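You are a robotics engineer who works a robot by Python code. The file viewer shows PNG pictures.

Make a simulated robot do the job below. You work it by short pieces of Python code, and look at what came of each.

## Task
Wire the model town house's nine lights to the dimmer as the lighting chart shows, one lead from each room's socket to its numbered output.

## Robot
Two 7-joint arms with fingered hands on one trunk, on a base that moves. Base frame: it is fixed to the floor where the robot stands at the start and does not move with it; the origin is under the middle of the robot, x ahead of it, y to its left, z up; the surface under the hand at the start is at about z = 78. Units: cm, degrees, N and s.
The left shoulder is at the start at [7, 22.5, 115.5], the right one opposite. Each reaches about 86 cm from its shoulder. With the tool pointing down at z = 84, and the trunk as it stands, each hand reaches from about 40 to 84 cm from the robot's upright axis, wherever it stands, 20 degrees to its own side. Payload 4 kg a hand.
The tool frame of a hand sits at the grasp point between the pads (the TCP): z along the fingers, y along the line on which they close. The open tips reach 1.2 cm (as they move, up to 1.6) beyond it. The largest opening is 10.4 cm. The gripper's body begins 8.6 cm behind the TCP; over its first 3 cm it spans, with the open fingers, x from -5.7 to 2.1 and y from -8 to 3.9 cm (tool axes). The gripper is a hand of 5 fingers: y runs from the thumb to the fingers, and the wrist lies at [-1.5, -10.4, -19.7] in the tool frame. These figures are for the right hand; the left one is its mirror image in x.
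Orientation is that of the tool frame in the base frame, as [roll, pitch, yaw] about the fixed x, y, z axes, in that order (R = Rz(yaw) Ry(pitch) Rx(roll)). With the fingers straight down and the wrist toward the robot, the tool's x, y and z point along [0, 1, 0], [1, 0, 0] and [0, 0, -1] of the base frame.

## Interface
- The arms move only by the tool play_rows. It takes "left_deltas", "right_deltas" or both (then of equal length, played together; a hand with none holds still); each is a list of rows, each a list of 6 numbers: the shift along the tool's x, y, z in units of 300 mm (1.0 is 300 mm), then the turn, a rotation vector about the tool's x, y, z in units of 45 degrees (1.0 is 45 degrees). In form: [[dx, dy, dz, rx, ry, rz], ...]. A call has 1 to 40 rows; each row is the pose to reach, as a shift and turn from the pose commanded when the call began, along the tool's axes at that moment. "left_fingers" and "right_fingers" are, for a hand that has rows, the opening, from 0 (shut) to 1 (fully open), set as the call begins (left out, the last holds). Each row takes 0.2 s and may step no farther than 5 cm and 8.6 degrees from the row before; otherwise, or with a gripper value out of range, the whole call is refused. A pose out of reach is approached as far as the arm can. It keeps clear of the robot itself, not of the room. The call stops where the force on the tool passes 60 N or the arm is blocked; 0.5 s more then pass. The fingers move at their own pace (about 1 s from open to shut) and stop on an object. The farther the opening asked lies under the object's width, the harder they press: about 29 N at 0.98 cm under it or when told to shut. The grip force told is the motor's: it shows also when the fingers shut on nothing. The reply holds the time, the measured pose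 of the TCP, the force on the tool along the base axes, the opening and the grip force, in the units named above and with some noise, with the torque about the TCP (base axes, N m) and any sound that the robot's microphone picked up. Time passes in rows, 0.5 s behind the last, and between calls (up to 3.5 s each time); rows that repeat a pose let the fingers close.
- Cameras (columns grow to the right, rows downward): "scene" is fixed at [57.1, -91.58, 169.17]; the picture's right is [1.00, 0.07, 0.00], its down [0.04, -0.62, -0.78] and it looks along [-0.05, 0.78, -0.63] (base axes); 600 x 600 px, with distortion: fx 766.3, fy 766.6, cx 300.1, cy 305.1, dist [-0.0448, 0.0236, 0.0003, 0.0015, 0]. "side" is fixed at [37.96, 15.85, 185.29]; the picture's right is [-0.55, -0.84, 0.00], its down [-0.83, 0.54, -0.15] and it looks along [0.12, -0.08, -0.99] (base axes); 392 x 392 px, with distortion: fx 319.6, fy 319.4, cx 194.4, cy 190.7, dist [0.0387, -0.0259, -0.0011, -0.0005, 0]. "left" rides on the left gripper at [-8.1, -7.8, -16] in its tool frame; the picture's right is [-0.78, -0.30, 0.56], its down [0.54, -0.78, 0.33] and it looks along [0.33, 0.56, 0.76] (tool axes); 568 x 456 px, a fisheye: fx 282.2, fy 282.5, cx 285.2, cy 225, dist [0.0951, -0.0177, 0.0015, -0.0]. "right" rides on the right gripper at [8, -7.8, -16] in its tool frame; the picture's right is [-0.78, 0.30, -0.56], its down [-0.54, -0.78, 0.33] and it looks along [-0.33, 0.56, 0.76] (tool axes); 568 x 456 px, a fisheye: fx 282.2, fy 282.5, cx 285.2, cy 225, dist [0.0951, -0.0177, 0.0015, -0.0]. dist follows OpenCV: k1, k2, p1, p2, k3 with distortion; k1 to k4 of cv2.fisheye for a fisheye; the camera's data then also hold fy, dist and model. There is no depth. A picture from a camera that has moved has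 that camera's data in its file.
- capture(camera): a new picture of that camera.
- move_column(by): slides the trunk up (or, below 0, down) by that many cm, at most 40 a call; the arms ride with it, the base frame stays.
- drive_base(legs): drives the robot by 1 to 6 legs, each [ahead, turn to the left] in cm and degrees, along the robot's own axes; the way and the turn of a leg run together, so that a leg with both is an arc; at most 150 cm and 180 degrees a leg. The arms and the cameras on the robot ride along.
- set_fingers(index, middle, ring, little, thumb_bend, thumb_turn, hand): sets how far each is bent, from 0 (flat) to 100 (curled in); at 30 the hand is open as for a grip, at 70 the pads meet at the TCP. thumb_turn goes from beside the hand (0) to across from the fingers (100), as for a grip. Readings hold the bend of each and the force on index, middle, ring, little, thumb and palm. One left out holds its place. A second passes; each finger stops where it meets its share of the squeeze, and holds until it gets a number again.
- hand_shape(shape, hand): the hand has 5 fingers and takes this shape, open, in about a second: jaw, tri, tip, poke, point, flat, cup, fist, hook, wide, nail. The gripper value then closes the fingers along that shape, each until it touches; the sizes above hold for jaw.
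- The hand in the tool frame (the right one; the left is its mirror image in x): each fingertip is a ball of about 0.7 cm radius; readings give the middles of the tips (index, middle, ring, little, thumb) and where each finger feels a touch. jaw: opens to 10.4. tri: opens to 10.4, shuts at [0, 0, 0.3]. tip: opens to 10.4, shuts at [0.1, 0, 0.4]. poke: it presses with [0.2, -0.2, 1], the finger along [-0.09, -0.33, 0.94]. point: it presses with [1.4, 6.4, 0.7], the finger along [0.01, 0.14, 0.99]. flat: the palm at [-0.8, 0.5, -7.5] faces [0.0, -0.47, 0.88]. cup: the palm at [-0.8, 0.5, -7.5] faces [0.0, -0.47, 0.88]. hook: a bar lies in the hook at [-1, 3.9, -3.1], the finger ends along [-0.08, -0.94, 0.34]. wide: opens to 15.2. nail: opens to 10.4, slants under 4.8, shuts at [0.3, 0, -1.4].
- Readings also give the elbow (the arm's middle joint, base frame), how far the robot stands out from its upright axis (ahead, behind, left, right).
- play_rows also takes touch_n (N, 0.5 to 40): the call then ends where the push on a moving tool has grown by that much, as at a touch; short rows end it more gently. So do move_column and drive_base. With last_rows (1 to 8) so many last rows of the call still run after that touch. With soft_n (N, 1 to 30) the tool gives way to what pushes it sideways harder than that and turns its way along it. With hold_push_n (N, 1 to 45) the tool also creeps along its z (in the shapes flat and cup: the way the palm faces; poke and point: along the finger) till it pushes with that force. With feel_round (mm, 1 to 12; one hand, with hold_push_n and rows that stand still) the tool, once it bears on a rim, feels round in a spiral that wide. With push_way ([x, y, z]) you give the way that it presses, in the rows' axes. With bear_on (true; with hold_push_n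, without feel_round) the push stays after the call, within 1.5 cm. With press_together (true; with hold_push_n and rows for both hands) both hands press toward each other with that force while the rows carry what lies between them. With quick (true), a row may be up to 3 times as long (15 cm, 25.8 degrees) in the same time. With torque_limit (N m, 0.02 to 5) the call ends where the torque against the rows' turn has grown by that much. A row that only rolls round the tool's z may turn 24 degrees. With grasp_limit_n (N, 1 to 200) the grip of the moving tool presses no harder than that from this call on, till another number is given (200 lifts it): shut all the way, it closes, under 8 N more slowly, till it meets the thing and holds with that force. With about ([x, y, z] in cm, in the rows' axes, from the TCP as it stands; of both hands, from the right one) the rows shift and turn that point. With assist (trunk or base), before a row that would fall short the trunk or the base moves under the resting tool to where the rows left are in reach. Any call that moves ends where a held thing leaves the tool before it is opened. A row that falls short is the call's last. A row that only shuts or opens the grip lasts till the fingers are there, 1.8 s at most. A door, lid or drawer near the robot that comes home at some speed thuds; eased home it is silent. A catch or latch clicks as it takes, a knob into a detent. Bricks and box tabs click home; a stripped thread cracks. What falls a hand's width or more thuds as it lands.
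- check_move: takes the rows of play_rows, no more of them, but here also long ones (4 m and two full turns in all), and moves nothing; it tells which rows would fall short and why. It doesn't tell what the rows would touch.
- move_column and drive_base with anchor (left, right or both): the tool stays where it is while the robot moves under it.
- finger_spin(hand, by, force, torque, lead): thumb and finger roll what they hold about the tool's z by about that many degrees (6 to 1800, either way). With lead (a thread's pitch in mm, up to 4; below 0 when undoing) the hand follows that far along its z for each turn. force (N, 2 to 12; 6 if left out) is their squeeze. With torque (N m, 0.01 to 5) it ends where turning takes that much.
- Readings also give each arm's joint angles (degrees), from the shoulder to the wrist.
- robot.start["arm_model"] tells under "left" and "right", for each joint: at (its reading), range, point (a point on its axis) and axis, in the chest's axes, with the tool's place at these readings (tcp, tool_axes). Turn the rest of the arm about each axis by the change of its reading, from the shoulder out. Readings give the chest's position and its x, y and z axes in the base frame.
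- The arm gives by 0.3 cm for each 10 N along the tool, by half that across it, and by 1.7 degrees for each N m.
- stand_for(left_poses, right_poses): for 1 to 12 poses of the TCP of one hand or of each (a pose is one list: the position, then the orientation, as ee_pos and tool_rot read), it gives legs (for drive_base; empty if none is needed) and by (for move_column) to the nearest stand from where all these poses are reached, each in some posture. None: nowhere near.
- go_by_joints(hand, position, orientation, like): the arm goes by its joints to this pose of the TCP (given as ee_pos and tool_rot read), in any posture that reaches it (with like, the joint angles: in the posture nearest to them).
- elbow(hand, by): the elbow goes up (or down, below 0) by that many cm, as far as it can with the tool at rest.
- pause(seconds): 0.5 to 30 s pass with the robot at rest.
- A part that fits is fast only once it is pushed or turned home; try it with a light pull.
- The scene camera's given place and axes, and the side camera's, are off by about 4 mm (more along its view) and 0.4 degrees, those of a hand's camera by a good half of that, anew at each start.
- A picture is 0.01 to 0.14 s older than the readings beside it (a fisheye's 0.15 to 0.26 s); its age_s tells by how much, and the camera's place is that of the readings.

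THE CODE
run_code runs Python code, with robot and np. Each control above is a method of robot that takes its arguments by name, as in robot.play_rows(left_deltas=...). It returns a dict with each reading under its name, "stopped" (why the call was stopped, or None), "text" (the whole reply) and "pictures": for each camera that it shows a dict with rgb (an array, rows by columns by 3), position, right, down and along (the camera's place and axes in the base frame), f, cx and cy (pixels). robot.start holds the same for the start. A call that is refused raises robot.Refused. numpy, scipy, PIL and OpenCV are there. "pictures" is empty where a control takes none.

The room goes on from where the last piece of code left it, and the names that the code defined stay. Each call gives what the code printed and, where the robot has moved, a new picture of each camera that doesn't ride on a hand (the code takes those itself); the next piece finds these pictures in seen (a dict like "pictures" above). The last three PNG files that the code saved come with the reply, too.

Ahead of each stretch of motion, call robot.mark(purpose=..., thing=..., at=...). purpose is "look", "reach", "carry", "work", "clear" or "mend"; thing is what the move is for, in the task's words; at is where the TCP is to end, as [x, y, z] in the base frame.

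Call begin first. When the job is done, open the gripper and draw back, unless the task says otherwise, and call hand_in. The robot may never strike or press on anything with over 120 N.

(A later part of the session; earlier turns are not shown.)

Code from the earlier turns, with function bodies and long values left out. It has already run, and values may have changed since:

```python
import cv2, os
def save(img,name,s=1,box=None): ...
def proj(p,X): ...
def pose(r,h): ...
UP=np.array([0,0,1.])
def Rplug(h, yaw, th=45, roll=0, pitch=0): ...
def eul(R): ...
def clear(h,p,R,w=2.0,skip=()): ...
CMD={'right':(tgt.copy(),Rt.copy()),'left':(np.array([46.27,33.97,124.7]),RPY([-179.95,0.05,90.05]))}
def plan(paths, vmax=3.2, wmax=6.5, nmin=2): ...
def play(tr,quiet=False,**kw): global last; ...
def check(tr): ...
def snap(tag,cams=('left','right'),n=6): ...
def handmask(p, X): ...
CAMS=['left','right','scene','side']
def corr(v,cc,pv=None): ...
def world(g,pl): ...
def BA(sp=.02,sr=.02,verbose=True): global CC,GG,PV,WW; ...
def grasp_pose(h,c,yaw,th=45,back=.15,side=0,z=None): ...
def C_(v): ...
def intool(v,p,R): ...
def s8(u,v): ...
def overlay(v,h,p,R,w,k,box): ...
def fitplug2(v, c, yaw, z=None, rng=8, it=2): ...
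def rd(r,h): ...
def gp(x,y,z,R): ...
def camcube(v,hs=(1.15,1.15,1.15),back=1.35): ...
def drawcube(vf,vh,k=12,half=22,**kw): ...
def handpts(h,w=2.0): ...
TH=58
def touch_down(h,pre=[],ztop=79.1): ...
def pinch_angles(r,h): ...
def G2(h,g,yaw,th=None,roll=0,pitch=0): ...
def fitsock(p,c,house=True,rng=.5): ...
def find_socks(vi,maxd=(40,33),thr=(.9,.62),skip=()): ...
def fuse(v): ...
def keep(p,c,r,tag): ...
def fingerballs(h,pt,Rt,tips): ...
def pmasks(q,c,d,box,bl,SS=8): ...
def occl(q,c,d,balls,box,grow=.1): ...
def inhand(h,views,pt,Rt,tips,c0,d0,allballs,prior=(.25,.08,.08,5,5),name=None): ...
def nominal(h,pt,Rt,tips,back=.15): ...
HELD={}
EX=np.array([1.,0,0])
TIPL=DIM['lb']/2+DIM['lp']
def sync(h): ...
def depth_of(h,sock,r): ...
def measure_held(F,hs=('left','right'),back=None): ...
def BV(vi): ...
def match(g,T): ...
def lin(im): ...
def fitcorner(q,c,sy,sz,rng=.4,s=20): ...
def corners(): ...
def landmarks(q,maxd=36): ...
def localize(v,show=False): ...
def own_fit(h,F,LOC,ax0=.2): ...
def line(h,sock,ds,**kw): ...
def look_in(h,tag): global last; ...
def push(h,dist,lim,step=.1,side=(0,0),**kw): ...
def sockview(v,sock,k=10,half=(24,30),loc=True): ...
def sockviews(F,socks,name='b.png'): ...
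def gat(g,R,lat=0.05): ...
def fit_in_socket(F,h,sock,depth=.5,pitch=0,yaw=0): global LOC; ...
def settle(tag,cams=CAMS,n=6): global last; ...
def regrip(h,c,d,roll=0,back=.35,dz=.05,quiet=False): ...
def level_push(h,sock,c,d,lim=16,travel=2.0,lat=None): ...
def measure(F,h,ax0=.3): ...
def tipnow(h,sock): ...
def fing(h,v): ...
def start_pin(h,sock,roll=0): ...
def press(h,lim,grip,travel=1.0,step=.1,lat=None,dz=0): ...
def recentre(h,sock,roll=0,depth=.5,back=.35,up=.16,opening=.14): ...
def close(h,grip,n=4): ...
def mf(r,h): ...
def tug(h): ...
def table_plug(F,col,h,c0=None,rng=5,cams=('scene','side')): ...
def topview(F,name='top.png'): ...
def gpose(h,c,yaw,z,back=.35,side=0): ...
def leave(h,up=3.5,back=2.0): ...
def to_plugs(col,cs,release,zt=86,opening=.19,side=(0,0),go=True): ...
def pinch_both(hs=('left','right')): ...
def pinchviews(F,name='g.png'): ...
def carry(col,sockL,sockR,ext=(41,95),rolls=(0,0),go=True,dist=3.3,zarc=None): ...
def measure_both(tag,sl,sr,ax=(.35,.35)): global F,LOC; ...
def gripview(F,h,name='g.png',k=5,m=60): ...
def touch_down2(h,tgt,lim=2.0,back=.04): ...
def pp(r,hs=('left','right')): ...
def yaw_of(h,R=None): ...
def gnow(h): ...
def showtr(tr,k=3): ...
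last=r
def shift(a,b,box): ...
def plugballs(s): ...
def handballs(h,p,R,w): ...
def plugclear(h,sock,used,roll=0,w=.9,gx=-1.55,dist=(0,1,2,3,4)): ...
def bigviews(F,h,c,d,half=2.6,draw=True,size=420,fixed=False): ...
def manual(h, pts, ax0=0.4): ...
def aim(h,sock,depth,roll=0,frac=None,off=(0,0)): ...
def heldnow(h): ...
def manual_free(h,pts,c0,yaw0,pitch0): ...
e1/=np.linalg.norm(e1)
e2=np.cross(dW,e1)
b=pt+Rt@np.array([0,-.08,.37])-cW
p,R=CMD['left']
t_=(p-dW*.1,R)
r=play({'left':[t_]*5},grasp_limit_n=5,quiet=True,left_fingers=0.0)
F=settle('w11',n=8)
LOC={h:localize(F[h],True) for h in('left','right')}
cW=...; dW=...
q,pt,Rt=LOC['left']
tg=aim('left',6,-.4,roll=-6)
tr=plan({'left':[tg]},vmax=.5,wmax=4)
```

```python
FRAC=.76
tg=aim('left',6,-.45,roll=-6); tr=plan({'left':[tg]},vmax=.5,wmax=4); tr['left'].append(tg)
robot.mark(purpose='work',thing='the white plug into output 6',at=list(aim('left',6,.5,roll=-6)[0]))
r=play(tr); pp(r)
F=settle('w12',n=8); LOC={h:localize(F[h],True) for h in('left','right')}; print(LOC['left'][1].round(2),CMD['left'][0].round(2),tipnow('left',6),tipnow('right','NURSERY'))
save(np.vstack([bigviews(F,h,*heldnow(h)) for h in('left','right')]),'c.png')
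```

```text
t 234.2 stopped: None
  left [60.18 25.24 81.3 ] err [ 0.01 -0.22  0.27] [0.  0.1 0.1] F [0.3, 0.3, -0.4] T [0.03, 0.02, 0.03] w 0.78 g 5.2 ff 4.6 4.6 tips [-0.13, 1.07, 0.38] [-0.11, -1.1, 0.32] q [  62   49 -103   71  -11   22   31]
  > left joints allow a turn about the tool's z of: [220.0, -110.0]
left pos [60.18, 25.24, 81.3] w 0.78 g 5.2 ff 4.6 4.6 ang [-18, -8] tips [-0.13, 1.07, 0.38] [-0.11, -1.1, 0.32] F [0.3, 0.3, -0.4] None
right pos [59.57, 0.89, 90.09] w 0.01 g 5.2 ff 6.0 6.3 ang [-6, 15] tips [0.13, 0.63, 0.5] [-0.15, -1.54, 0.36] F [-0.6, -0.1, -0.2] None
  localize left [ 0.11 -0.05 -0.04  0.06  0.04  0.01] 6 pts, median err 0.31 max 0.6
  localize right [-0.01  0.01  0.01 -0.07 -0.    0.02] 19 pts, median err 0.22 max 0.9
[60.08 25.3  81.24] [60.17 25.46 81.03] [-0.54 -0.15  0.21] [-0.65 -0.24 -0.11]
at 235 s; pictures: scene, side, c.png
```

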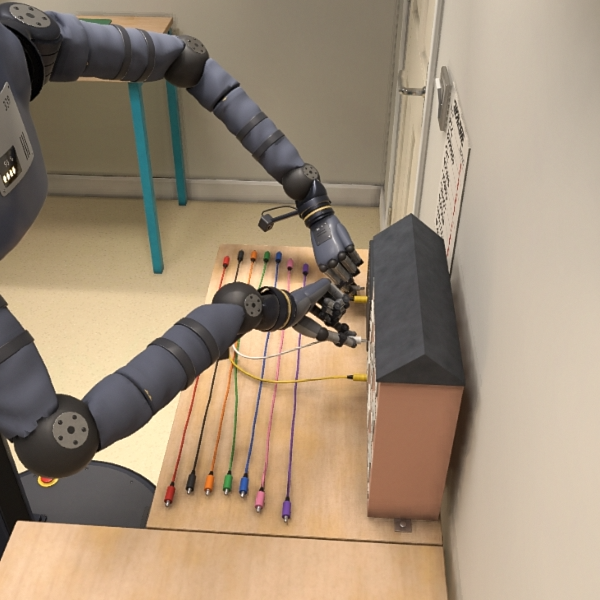

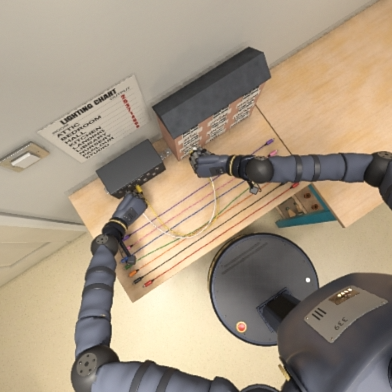

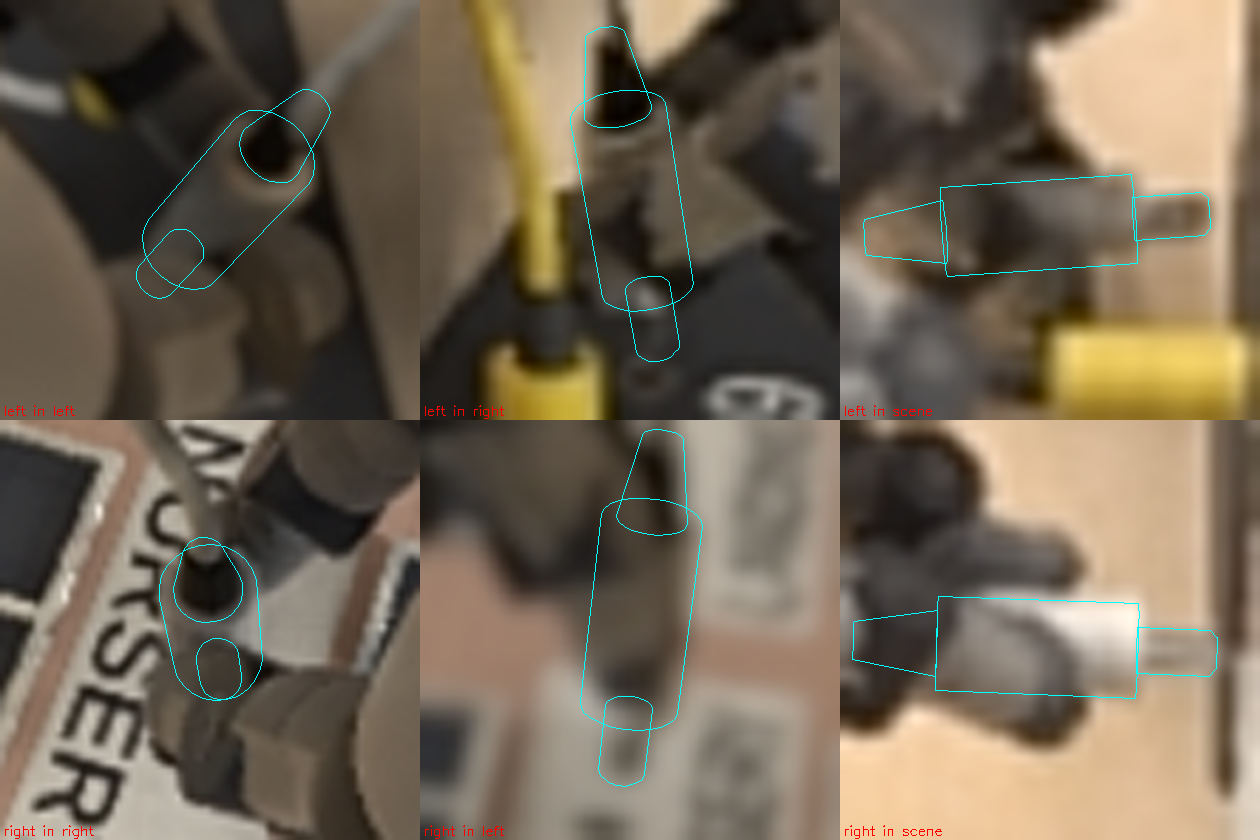

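```python
sync('left'); sync('right')
FR={'left':.76,'right':.9}
def aimh(h,s,dep,roll=0,off=(0,0)): return aim(h,s,dep,roll=roll,frac=FR[h],off=off)
tr={'left':[aimh('left',6,dd,-6) for dd in(-.4,-.25,-.25)],'right':[aimh('right','NURSERY',dd) for dd in(-.45,-.25,-.25)]}
r=play(tr); F=settle('w13',n=8); LOC={h:localize(F[h],True) for h in('left','right')}
for h,s in(('left',6),('right','NURSERY')): print(h,LOC[h][1].round(2),CMD[h][0].round(2),last[h+'_ee_pos'],tipnow(h,s))
save(np.vstack([bigviews(F,h,*heldnow(h)) for h in('left','right')]),'c.png')
```

```text
t 235.6 stopped: None
  left [60.51 25.45 80.88] err [ 0.14 -0.01 -0.15] [ 0.  -0.   0.2] F [1.3, -1.0, 0.7] T [0.02, 0.0, -0.03] w 0.61 g 4.7 ff 4.7 4.7 tips [-0.13, 1.07, 0.38] [-0.06, -1.1, 0.37] q [  62   49 -103   70  -11   22   30]
  right [60.    1.22 90.22] err [-0.07  0.1   0.01] [-0.2 -0.  -0.2] F [0.3, 0.6, 0.7] T [0.03, 0.02, -0.01] w 0.05 g 4.6 ff 6.3 6.3 tips [0.13, 0.63, 0.5] [-0.14, -1.51, 0.3] q [ 39  24 -66  94  13 -34 -31]
  > left joints allow a turn about the tool's z of: [220.0, -110.0]
  > right joints allow a turn about the tool's z of: [50.0, -180.0]
  localize left [ 0.02 -0.01 -0.04  0.04 -0.   -0.01] 6 pts, median err 0.37 max 0.7
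  localize right [-0.11  0.06 -0.04 -0.06 -0.04  0.01] 20 pts, median err 0.18 max 0.9
left [60.43 25.47 80.91] [60.37 25.46 81.03] [60.51, 25.45, 80.86] [-0.19  0.02 -0.12]
right [60.04  1.18 90.19] [60.07  1.12 90.21] [60.01, 1.22, 90.23] [-0.28  0.04 -0.01]
at 236 s; pictures: scene, side, c.png
```

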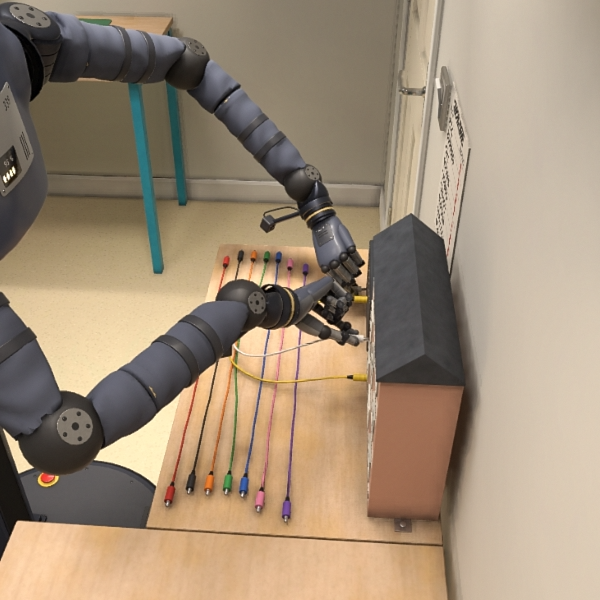

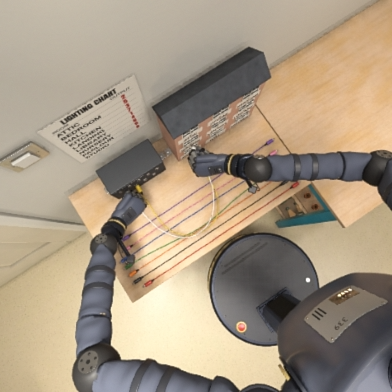

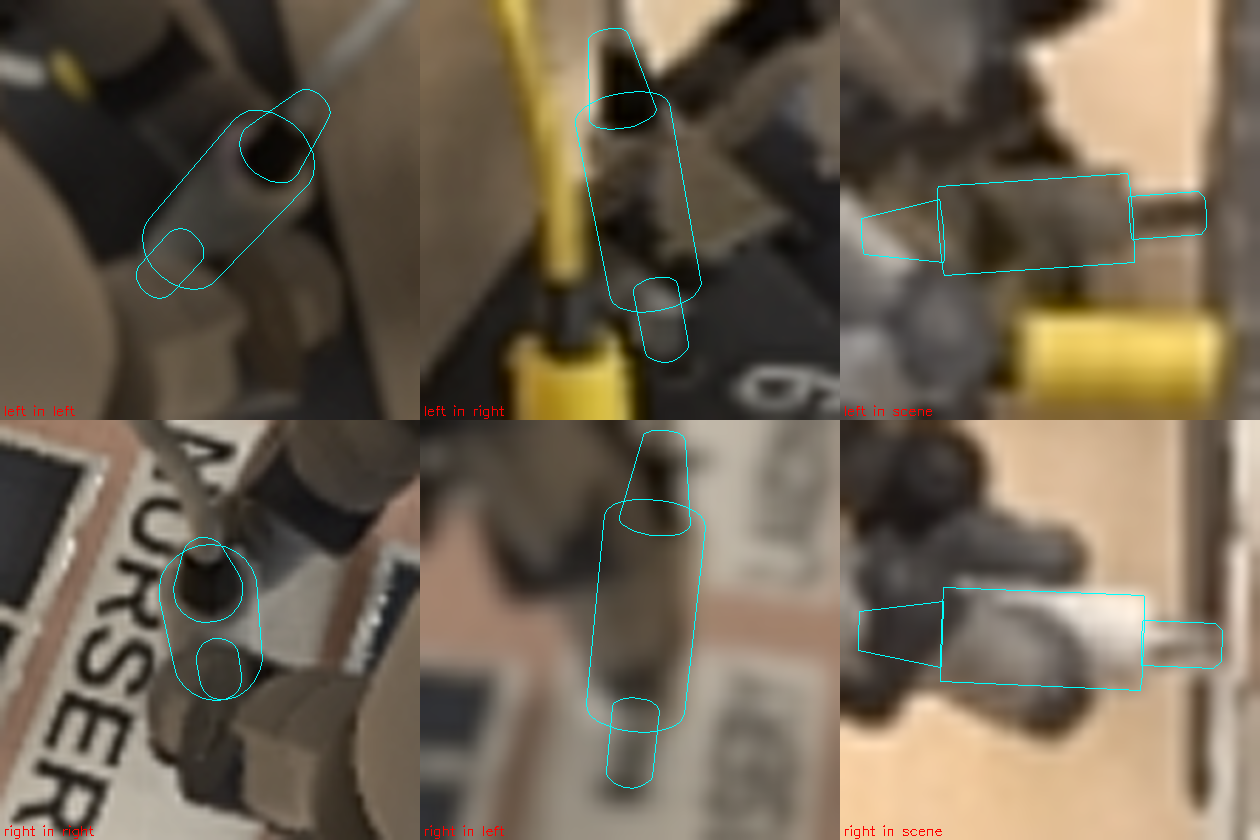

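```python
import re
def start2(h,sock,lim=3,rise=0,gain=.8,dmax=.85,bias=(0,0)):
    t0=tipnow(h,sock); x0=pose(last,h)[0]; p0,R=CMD[h]; rowsd=[d for d in(-.8,-.5,-.3,-.15) if d>t0[0]+.04]+[d for d in np.arange(0,dmax+.01,.1)]
    cor=-np.array([0,t0[1]-bias[0],t0[2]-bias[1]])*gain
    tr={h:[(p0+cor+[d-t0[0],0,rise*np.clip((d-.15)/.45,0,1)],R) for d in rowsd]}
    r=play(tr,touch_n=lim,quiet=True); m=re.search(r'row (\d+)',r['stopped'] or ''); k=int(m.group(1))-1 if m else len(rowsd)-1
    mv=pose(r,h)[0]-x0; dep=t0[0]+mv[0]
    CMD[h]=(np.r_[p0[0]+mv[0]+.04,tr[h][k][0][1:]],R)
    print(h,'start: row depth',round(rowsd[k],2),'depth by reading',round(dep,2),'moved',mv.round(2),'F',r[h+'_wrist_force'],'ff',r[h+'_finger forces'][0],r[h+'_finger forces'][4],'tips',r[h+'_fingertips'][0],r[h+'_fingertips'][4],r['stopped'] and r['stopped'][30:75]); return rowsd[k],dep
def look(tag,hs=('left','right'),n=8):
    global F,LOC
    F=settle(tag,n=n); LOC={h:localize(F[h]) for h in('left','right')}
    save(np.vstack([bigviews(F,h,*heldnow(h)) for h in hs]),'c.png')
start2('left',6,rise=.2,lim=2.6); look('w14',('left',)); print(tipnow('left',6))
```

```text
left start: row depth 0.2 depth by reading 0.06 moved [ 0.25 -0.07  0.17] F [0.0, -0.6, -0.4] ff 5.1 4.8 tips [-0.13, 1.07, 0.38] [-0.06, -1.1, 0.37] the force on the tool changed by as much as w
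[ 0.01 -0.09  0.02]
at 238 s; pictures: scene, side, c.png
```

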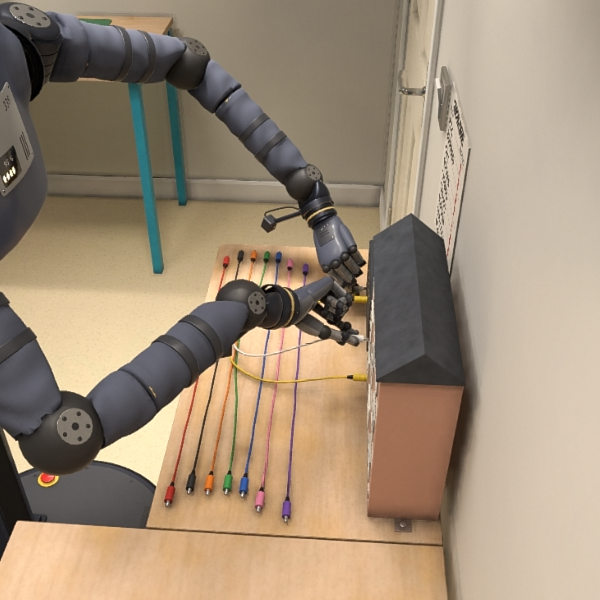

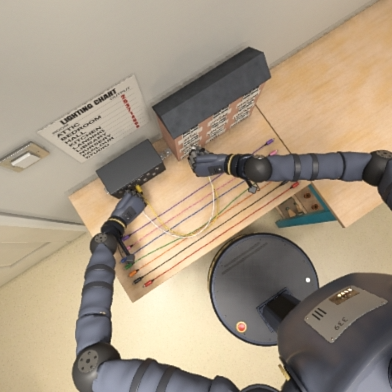

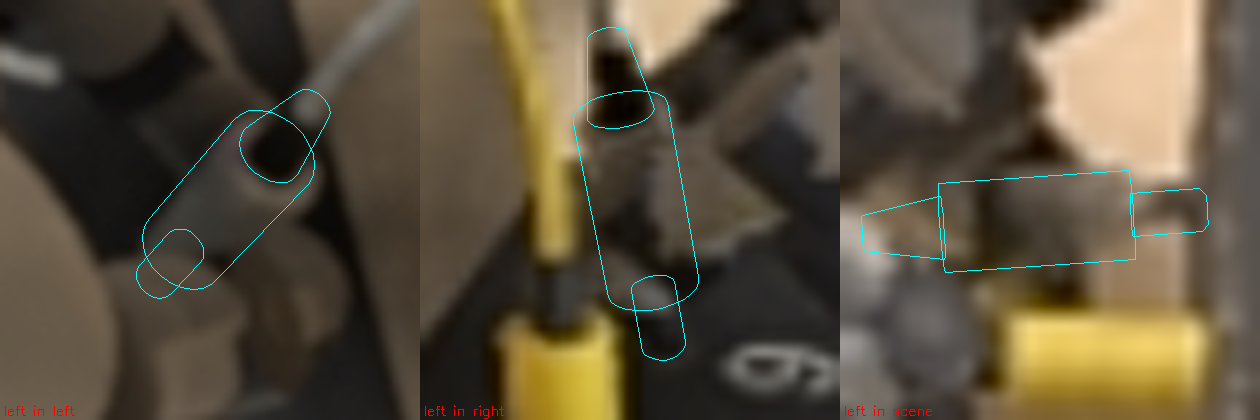

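```python
print(mf(last,'left'),last['left_torque'])
```

```text
[-0.47, -0.25, 0.2] [0.0, -0.02, -0.02]
at 238 s; pictures: none, as the robot has not moved
```

```python
def ringview(q,sock,half=1.6,size=420,gam=.6,r=.3):
    uv=proj(q,WW[sock]); m=int(q['f']/np.linalg.norm(WW[sock]-q['position'])*half)+2; lo=(uv-m).astype(int); k=size/(2*m); I=q['rgb'][lo[1]:lo[1]+2*m,lo[0]:lo[0]+2*m]
    im=cv2.resize((255*np.clip(I/max(90.,np.percentile(I,90)),0,1)**gam).astype(np.uint8),(size,size),interpolation=cv2.INTER_CUBIC)
    a=np.linspace(0,6.283,30); P=WW[sock]+np.c_[0*a,np.cos(a),np.sin(a)]*r
    cv2.polylines(im,[np.round(((proj(q,P)-lo+.5)*k-.5)*16).astype(np.int32)],True,(0,255,0),1,cv2.LINE_AA,4); return im
save(np.hstack([ringview(LOC['right'][0],s) for s in(6,1,2)]),'c.png')
```

```text
at 238 s; pictures: c.png
```

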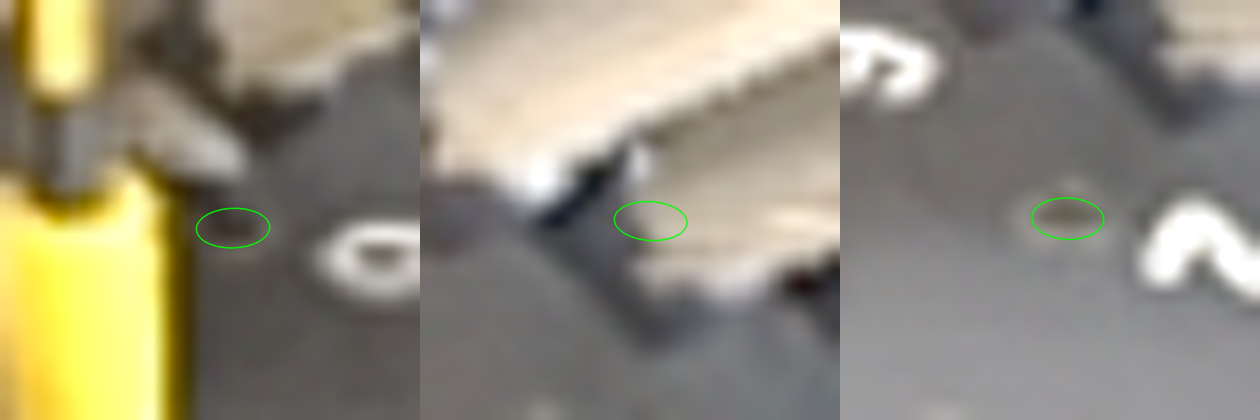

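```python
q=C_(F['scene']); im=q['rgb'][235:315,325:385]; k=9; im=cv2.resize((255*(im/255.)**.7).astype(np.uint8),None,fx=k,fy=k,interpolation=cv2.INTER_CUBIC)
P,rr=fingerballs('left',LOC['left'][1],LOC['left'][2],F['left']['tips'])
for i in(0,5,9,10,11,12,15):
    uv=(proj(q,P[i])-[325,235]+.5)*k-.5; cv2.circle(im,tuple(uv.astype(int)),int(rr[i]*q['f']/np.linalg.norm(P[i]-q['position'])*k),(0,255,0),1)
for y in(25.3,):
    a=(proj(q,np.array([[63.06,y,78],[63.06,y,89.2]]))-[325,235]+.5)*k-.5; cv2.line(im,tuple(a[0].astype(int)),tuple(a[1].astype(int)),(255,0,0),1)
b=cv2.resize((255*(F['right']['rgb'][20:140,230:330]/255.)**.6).astype(np.uint8),(600,720),interpolation=cv2.INTER_CUBIC)
save(np.hstack([im,b]),'c.png'); print(last['left_finger forces'],P[[9,10,11,12,15]].round(2))
```

```text
[4.9, 0.0, 0.0, 0.0, 4.8, 0.0] [[59.9  22.46 84.36]
 [60.97 23.42 85.66]
 [61.58 24.6  87.24]
 [61.3  26.56 86.87]
 [59.59 24.31 90.77]]
at 238 s; pictures: c.png
```

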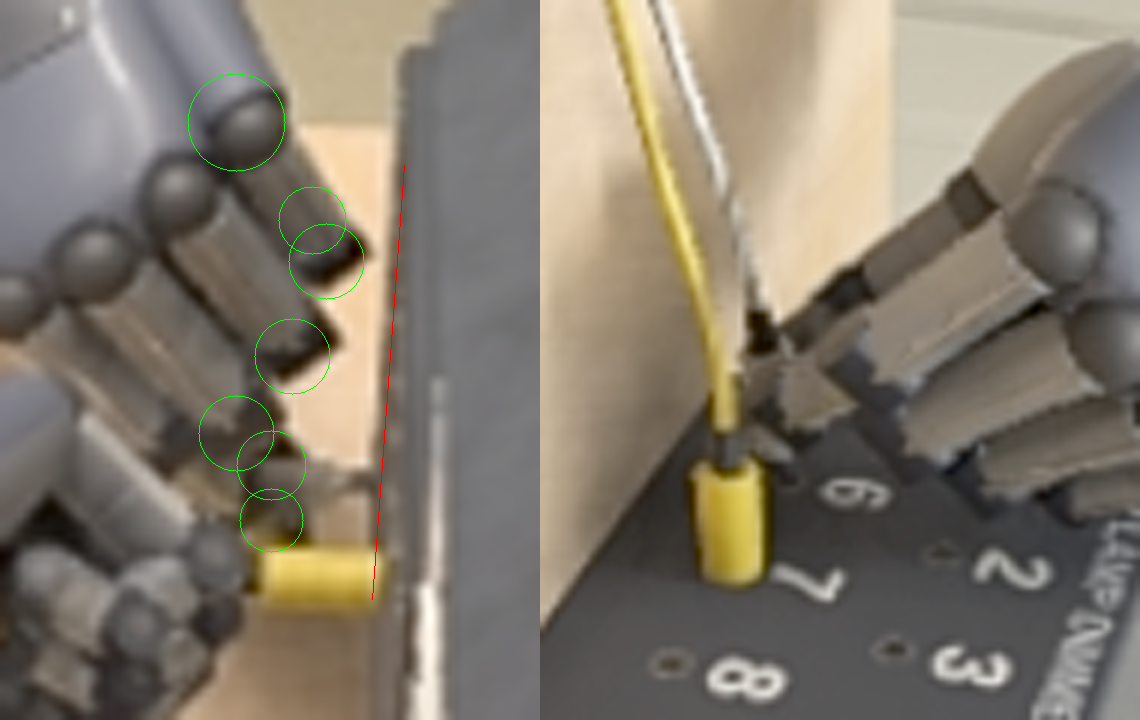

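```python
F=snap('w14b',CAMS,24); LOC={h:localize(F[h],True) for h in('left','right')}
def zoom(q,X,half=1.5,size=420,gam=.7,marks=(),top=97):
    uv=proj(q,X); m=int(q['f']/np.linalg.norm(X-q['position'])*half)+2; lo=(uv-m).astype(int); k=size/(2*m); I=q['rgb'][lo[1]:lo[1]+2*m,lo[0]:lo[0]+2*m].astype(float)
    im=cv2.resize((255*np.clip((I-I.min()*.7)/(max(70.,np.percentile(I,top))-I.min()*.7),0,1)**gam).astype(np.uint8),(size,size),interpolation=cv2.INTER_CUBIC)
    for P,col in marks: cv2.polylines(im,[np.round(((proj(q,np.array(P))-lo+.5)*k-.5)*16).astype(np.int32)],False,col,1,cv2.LINE_AA,4)
    return im,k*q['f']/np.linalg.norm(X-q['position'])
def axisview(h,s):
    o='left' if h=='right' else 'right'; c,d=heldnow(h); mk=[([WW[s],WW[s]+[-3.4,0,0]],(0,255,0)),([c+d*TIPL,c-d*2.2],(255,0,255))]
    ims=[zoom(q,WW[s]+[-1,0,0],1.9,marks=mk,top=80) for q in(LOC[h][0],LOC[o][0],C_(F['scene']))]; print('px per cm',[round(i[1]) for i in ims]); return np.hstack([i[0] for i in ims])
save(np.vstack([axisview('left',6),axisview('right','NURSERY')]),'c.png'); print(tipnow('left',6),tipnow('right','NURSERY'))
```

```text
localize left [ 0.06 -0.03 -0.04  0.04  0.01 -0.  ] 6 pts, median err 0.4 max 0.7
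  localize right [-0.1   0.06 -0.05 -0.06 -0.04  0.01] 20 pts, median err 0.17 max 0.8
px per cm [106, 103, 100]
px per cm [104, 99, 95]
[ 0.01 -0.09  0.02] [-0.28  0.02 -0.01]
at 238 s; pictures: c.png
```

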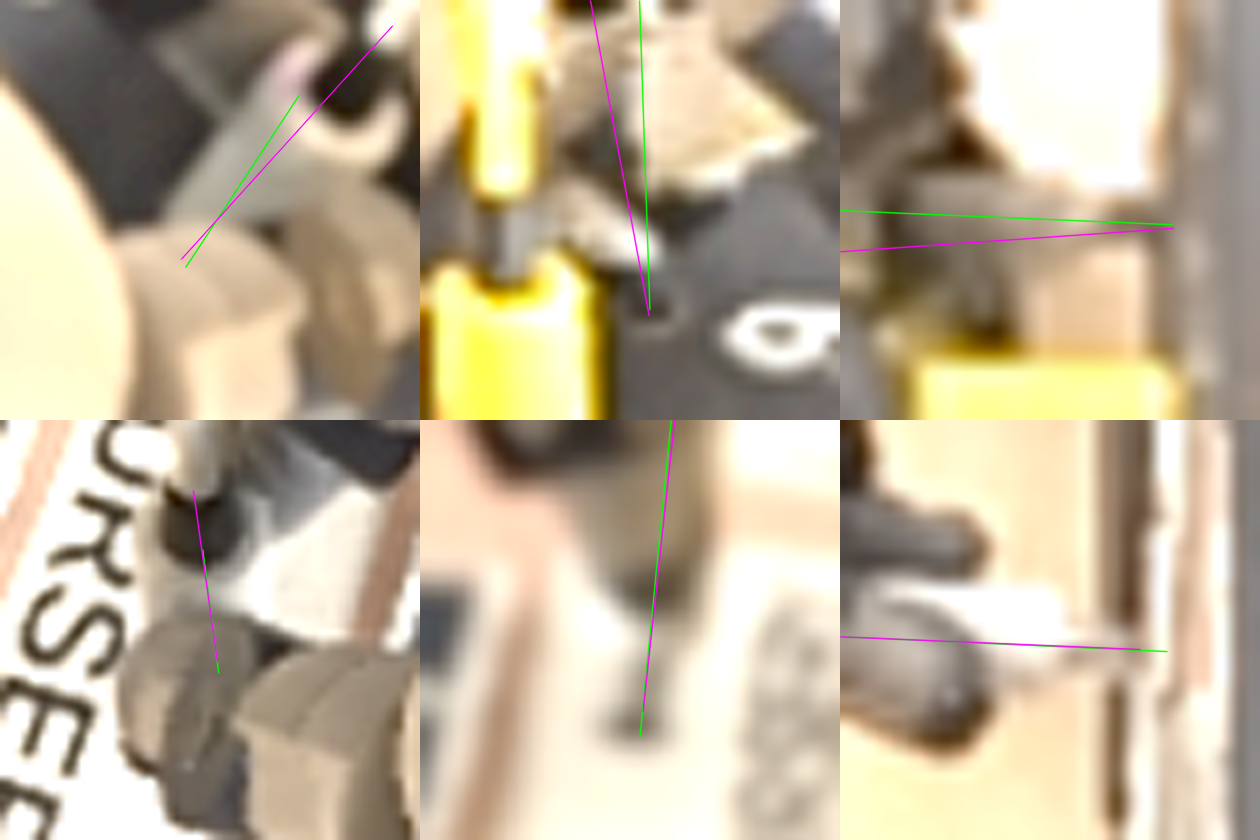

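```python
def wiggle(h,f=2,rad=.12,ctr=(0,0),n=8,hold=3,a0=90):
    p,R=CMD[h]; x0=pose(last,h)[0]; c=p+[0,ctr[0],ctr[1]]
    tr={h:[(c,R)]*2+[(c+rad*np.array([0,np.cos(np.radians(a0+360*i/n)),np.sin(np.radians(a0+360*i/n))]),R) for i in range(n)]+[(c,R)]*hold}
    r=play(tr,hold_push_n=f,push_way=list(R.T@EX),quiet=True); mv=pose(r,h)[0]-x0
    CMD[h]=(np.r_[p[0]+mv[0],c[1:]],R)
    print(h,'wiggle moved',mv.round(2),'F',mf(r,h),'ff',r[h+'_finger forces'][0],r[h+'_finger forces'][4],'tips',r[h+'_fingertips'][0],r[h+'_fingertips'][4],[l[:150] for l in r['text'].split('\n') if not l.startswith(('left','right','t:','trunk t','robot x','stands','chest'))]); return r
r=wiggle('left',2,.1,(0.02,.08)); look('w15',('left',)); print(tipnow('left',6))
```

```text
left wiggle moved [0.17 0.03 0.14] F [-1.75, -0.95, -0.19] ff 5.9 4.9 tips [-0.13, 1.07, 0.38] [-0.06, -1.1, 0.37] []
[ 0.14 -0.01  0.12]
at 241 s; pictures: scene, side, c.png
```

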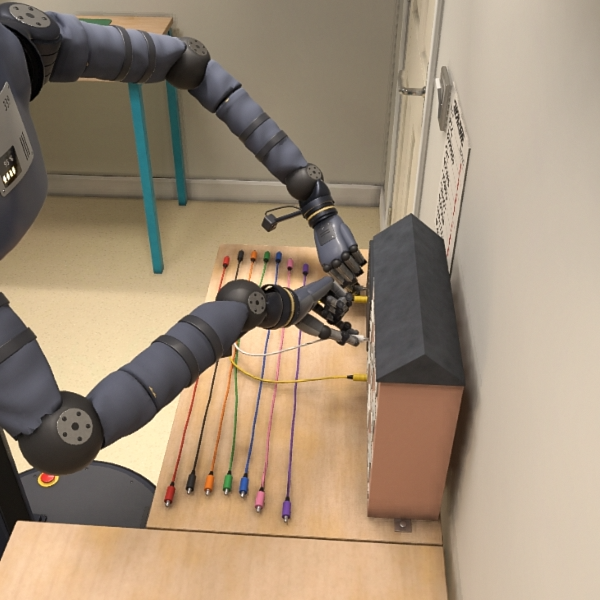

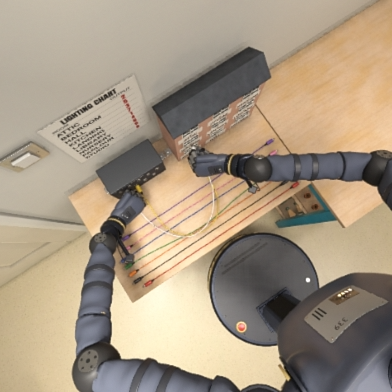

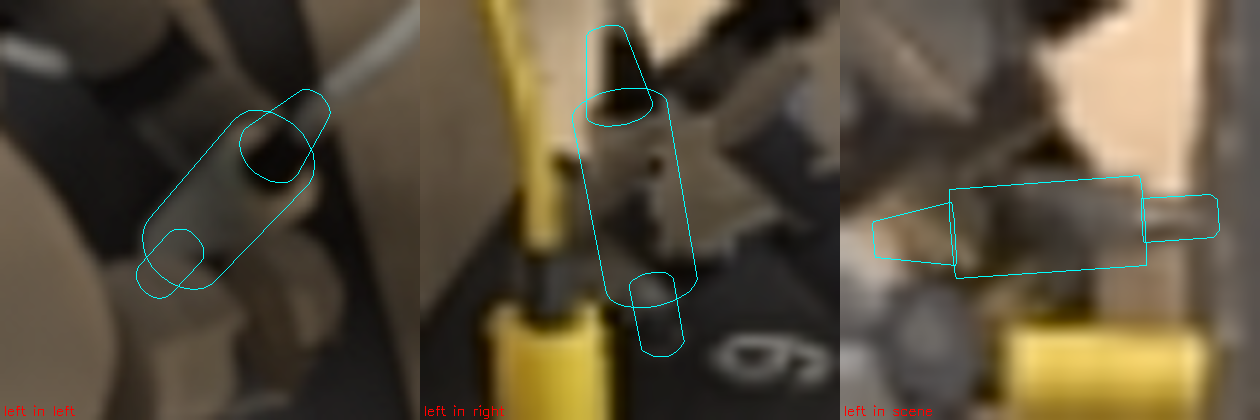

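```python
cl,dl=manual_free('left',[('left',-1.2,278,164,3),('left',1.2,190,238,8),('right',-1.7,628,70,7),('scene',1.2,1140,220,7),('scene',2.0,1205,218,8),('right',1.2,648,285,9)],heldnow('left')[0],0,6)
print('centre - axis',(cl-WW[6]).round(2))
r=wiggle('left',2.8,.05,(-.1,.15),n=4,hold=4); look('w16',('left',)); print(tipnow('left',6))
```

```text
res [-0.8  0.2 -0.6  0.8 -1.5 -1.1  0.   0.4 -0.2  0.5  0.  -0.3 -0.   0.1 -0.  -0.2  0.1] c [61.05 25.32 80.92] yaw,pitch -4.6 7.6 tip [63.17 25.15 81.2 ]
centre - axis [-2.01  0.04 -0.19]
left wiggle moved [-0.05 -0.07  0.19] F [-3.17, -0.5, -0.38] ff 5.6 4.9 tips [-0.13, 1.07, 0.38] [-0.07, -1.11, 0.23] []
[ 0.2  -0.16  0.26]
at 244 s; pictures: scene, side, c.png
```

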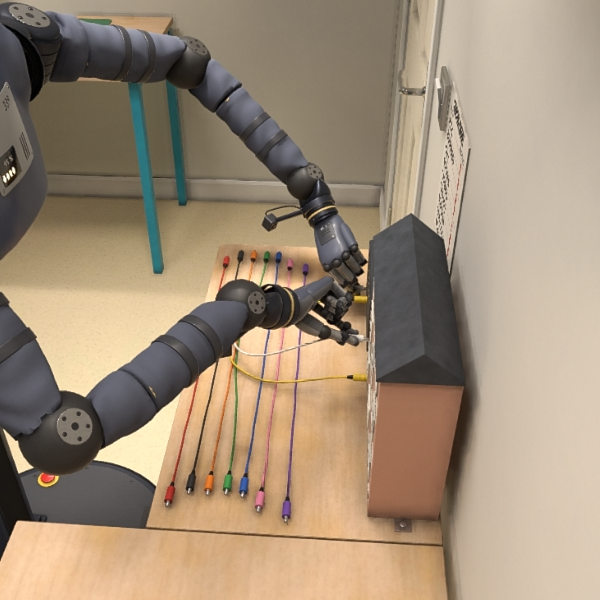

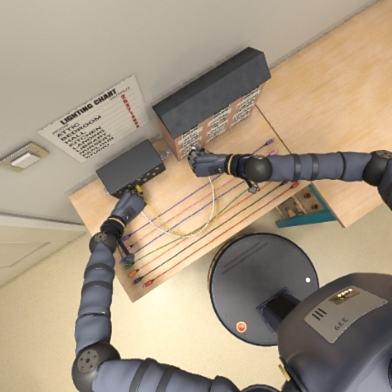

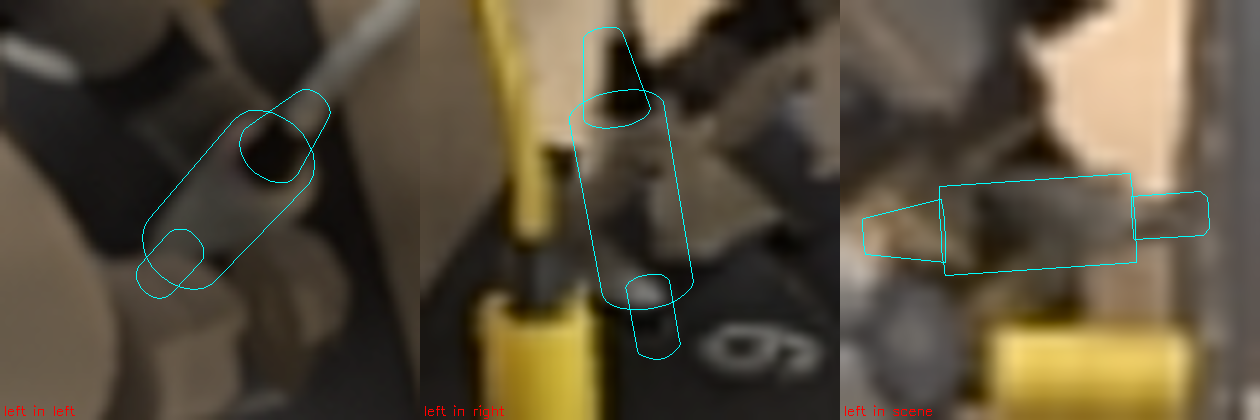

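```python
def slide(h,f,dy,dz,n=3,hold=4):
    p,R=CMD[h]; x0=pose(last,h)[0]; c=p+[0,dy,dz]
    tr={h:[(p+(c-p)*(i+1)/n,R) for i in range(n)]+[(c,R)]*hold}
    r=play(tr,hold_push_n=f,push_way=list(R.T@EX),quiet=True); mv=pose(r,h)[0]-x0
    CMD[h]=(np.r_[p[0]+mv[0],c[1:]],R)
    print(h,'slide moved',mv.round(2),'F',mf(r,h),'T',r[h+'_torque'],'ff',r[h+'_finger forces'],'tips',r[h+'_fingertips'][0],r[h+'_fingertips'][4],r['stopped']); return r
r=slide('left',2.5,-.16,-.04); look('w17',('left',)); print(tipnow('left',6),mf(last,'left'),last['left_finger forces'])
```

```text
left slide moved [ 0.08 -0.25 -0.03] F [-2.33, -0.57, -0.81] T [0.02, 0.01, -0.01] ff [5.1, 0.0, 0.0, 0.0, 5.0, 0.0] tips [-0.13, 1.07, 0.38] [-0.01, -1.05, 0.29] None
[ 0.28 -0.29  0.22] [-2.79, -0.02, -0.27] [5.0, 0.0, 0.0, 0.0, 5.1, 0.0]
at 246 s; pictures: scene, side, c.png
```

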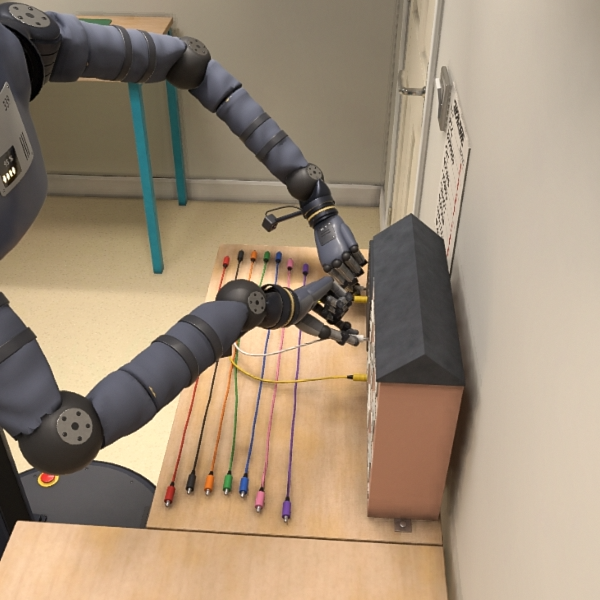

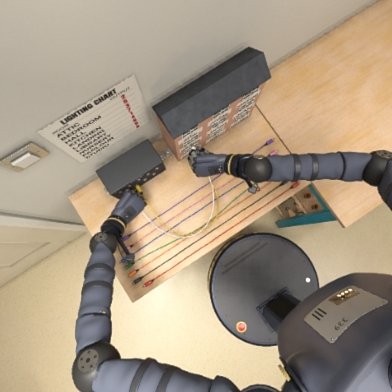

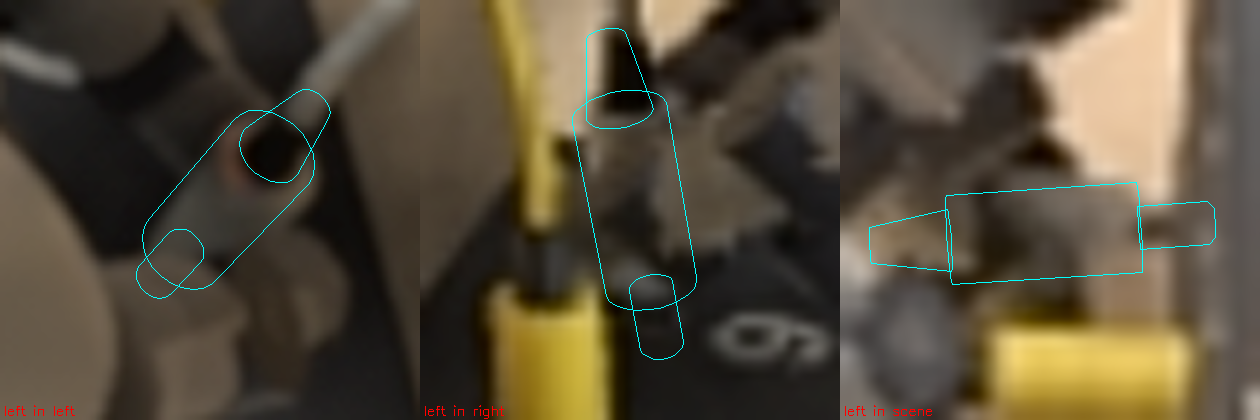

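```python
r=press('left',4.5,10,.7,lat=.08); look('w18',('left',)); print(tipnow('left',6),mf(last,'left'),last['left_finger forces']); sockviews(F,[6])
```

```text
left press: moved [ 0.2   0.05 -0.08] F [-2.2, -0.1, -0.7] g 10.5 ff 10.0 10.1 ang [-6, -28] tips [-0.11, 0.9, 0.29] [-0.02, -1.08, 0.37] ['stopped in row 8 (left hand): the force on the tool changed by as much']
[ 0.47 -0.3   0.25] [-3.21, 0.41, -1.1] [10.2, 0.1, 0.0, 0.0, 10.2, 0.1]
at 249 s; pictures: scene, side, c.png, b.png
```

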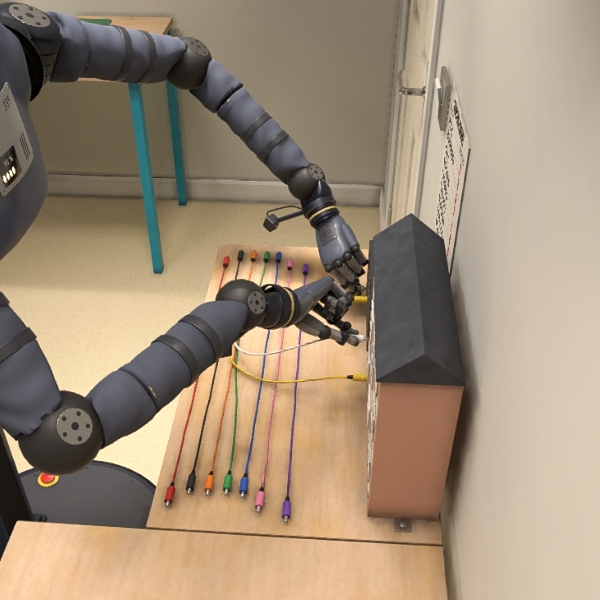

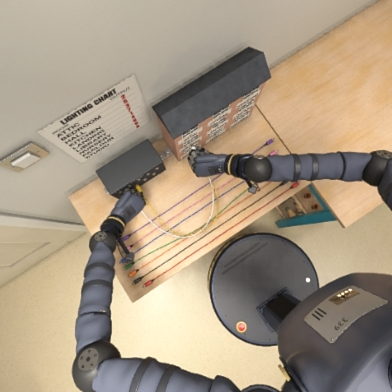

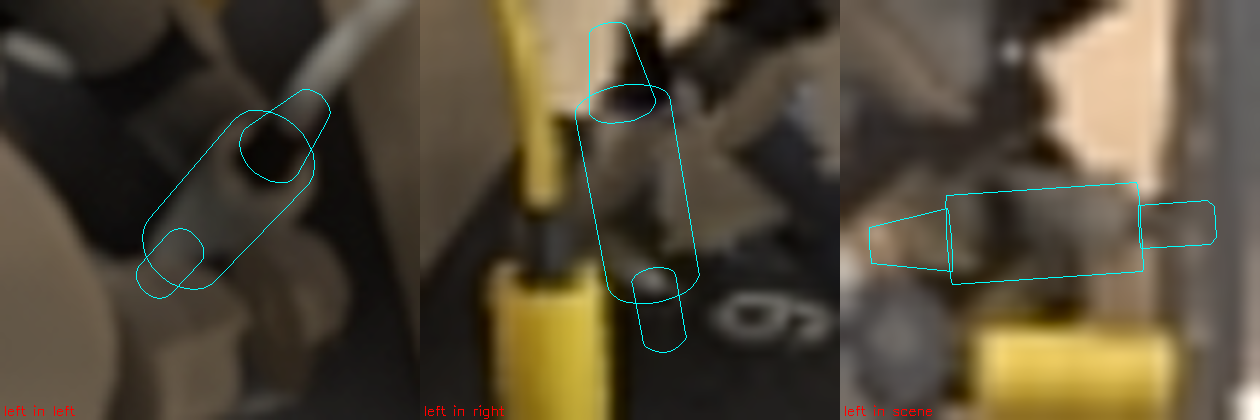

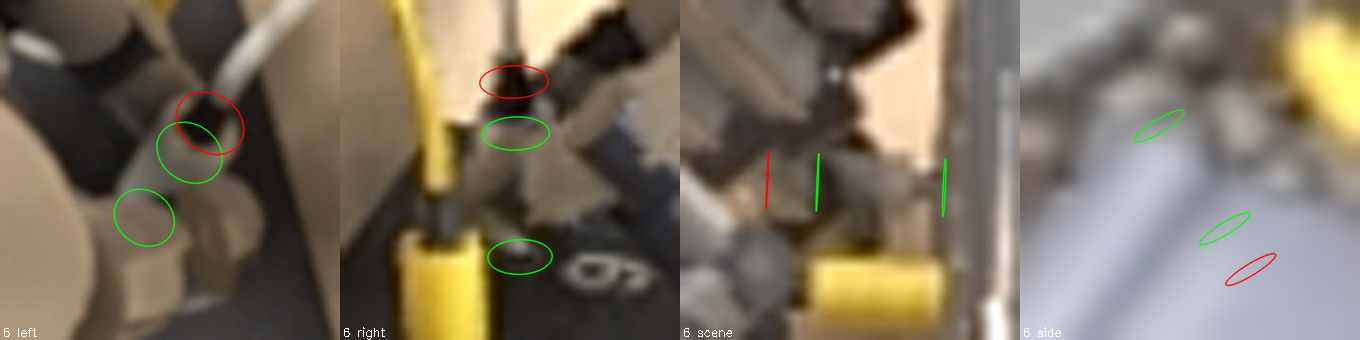

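```python
def recentre(h,sock,roll=0,depth=.48,back=.35,up=.1,opening=.14,th=None):
    R=Rplug(h,0,TH if th is None else th,roll); upv=Rplug(h,0,0,roll)[:,2]*-1
    g=WW[sock]+[depth-TIPL-back,0,0]+upv*up; tgt=gat(g,R,-.08); p,R0=CMD[h]
    tr=plan({h:[tgt]},vmax=.4,wmax=5); tr[h]=[(p,R0)]+tr[h]+[tgt]
    r=play(tr,quiet=True,**fing(h,opening)); return r
sync('left'); r=recentre('left',6,roll=-8,th=56)
F=settle('w19',n=8); LOC={h:localize(F[h],True) for h in('left','right')}
q,pt,Rt=LOC['left']; print(pt.round(2),CMD['left'][0].round(2),last['left_ee_pos'],'G-axis',(pt+Rt@np.array([0,-.08,.37])-WW[6]).round(2),last['left_finger forces']); sockviews(F,[6])
```

```text
localize left [ 0.   -0.05 -0.06  0.06 -0.02 -0.01] 4 pts, median err 0.43 max 0.8
  localize right [-0.1   0.08 -0.04 -0.09 -0.03  0.03] 20 pts, median err 0.17 max 0.9
[60.74 25.4  81.44] [60.73 25.25 81.42] [60.92, 25.46, 81.48] G-axis [-2.01  0.16  0.12] [0.4, 0.1, 0.0, 0.0, 0.2, 0.1]
at 252 s; pictures: scene, side, b.png
```

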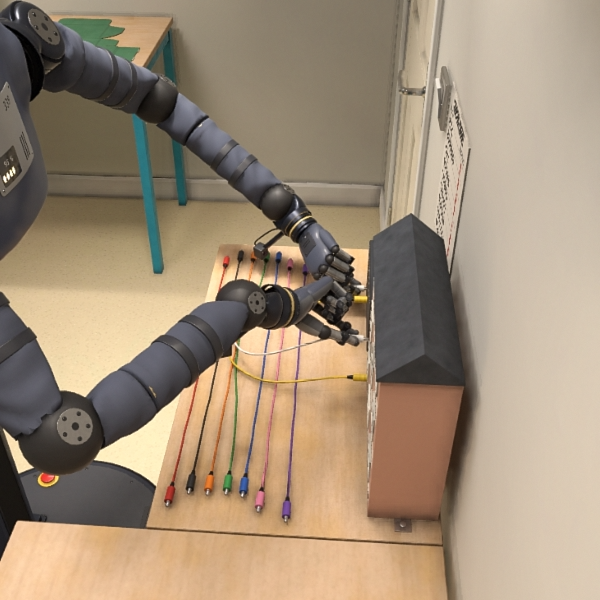

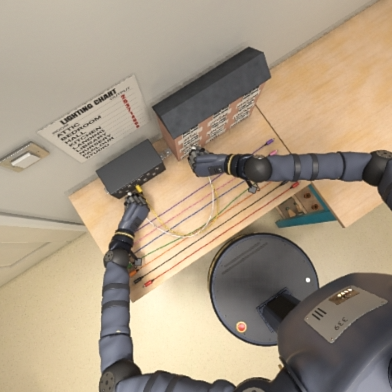

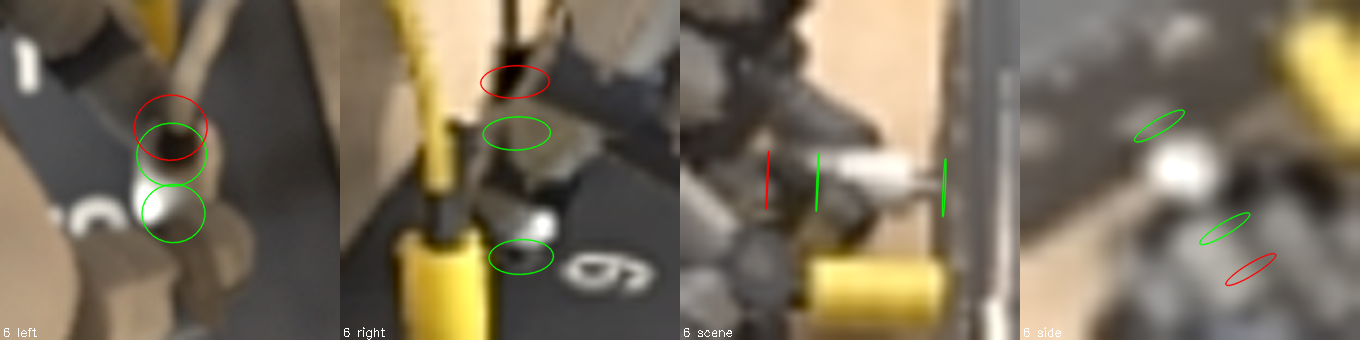

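```python
p,R=CMD['left']; t_=(p+[-.1,-.14,-.03],R)
r=play({'left':[t_]*5},grasp_limit_n=7,quiet=True,left_fingers=0.0); pp(r,['left'])
r=press('left',5.5,11,.9,lat=.15)
F=settle('w20',n=8); LOC={h:localize(F[h],True) for h in('left','right')}
q,pt,Rt=LOC['left']; print(pt.round(2),CMD['left'][0].round(2),last['left_ee_pos'],'G-axis',(pt+Rt@np.array([0,-.08,.37])-WW[6]).round(2)); pp(last,['left']); sockviews(F,[6])
```

```text
left pos [60.83, 25.23, 81.36] w 0.73 g 6.8 ff 5.9 6.1 ang [24, 0] tips [-0.06, 1.11, 0.29] [-0.04, -1.09, 0.27] F [-0.25, 0.22, 0.22] None
left press: moved [0.16 0.08 0.09] F [-2.7, 1.2, 0.8] g 10.9 ff 10.7 11.6 ang [12, 11] tips [-0.34, 0.98, 0.36] [-0.06, -1.08, 0.43] ['stopped in row 7 (left hand): the force on the tool changed by as much']
  localize left [ 0.04 -0.02 -0.05  0.04  0.   -0.01] 4 pts, median err 0.53 max 0.7
  localize right [-0.11  0.06 -0.05 -0.08 -0.04  0.03] 20 pts, median err 0.19 max 0.9
[60.78 25.29 81.37] [61.1  25.31 81.45] [60.99, 25.28, 81.42] G-axis [-1.97  0.06  0.05]
left pos [60.99, 25.28, 81.42] w 0.84 g 11.6 ff 10.4 11.9 ang [9, 2] tips [-0.34, 0.98, 0.36] [-0.06, -1.08, 0.43] F [-2.86, 1.45, 1.66] None
at 255 s; pictures: scene, side, b.png
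```

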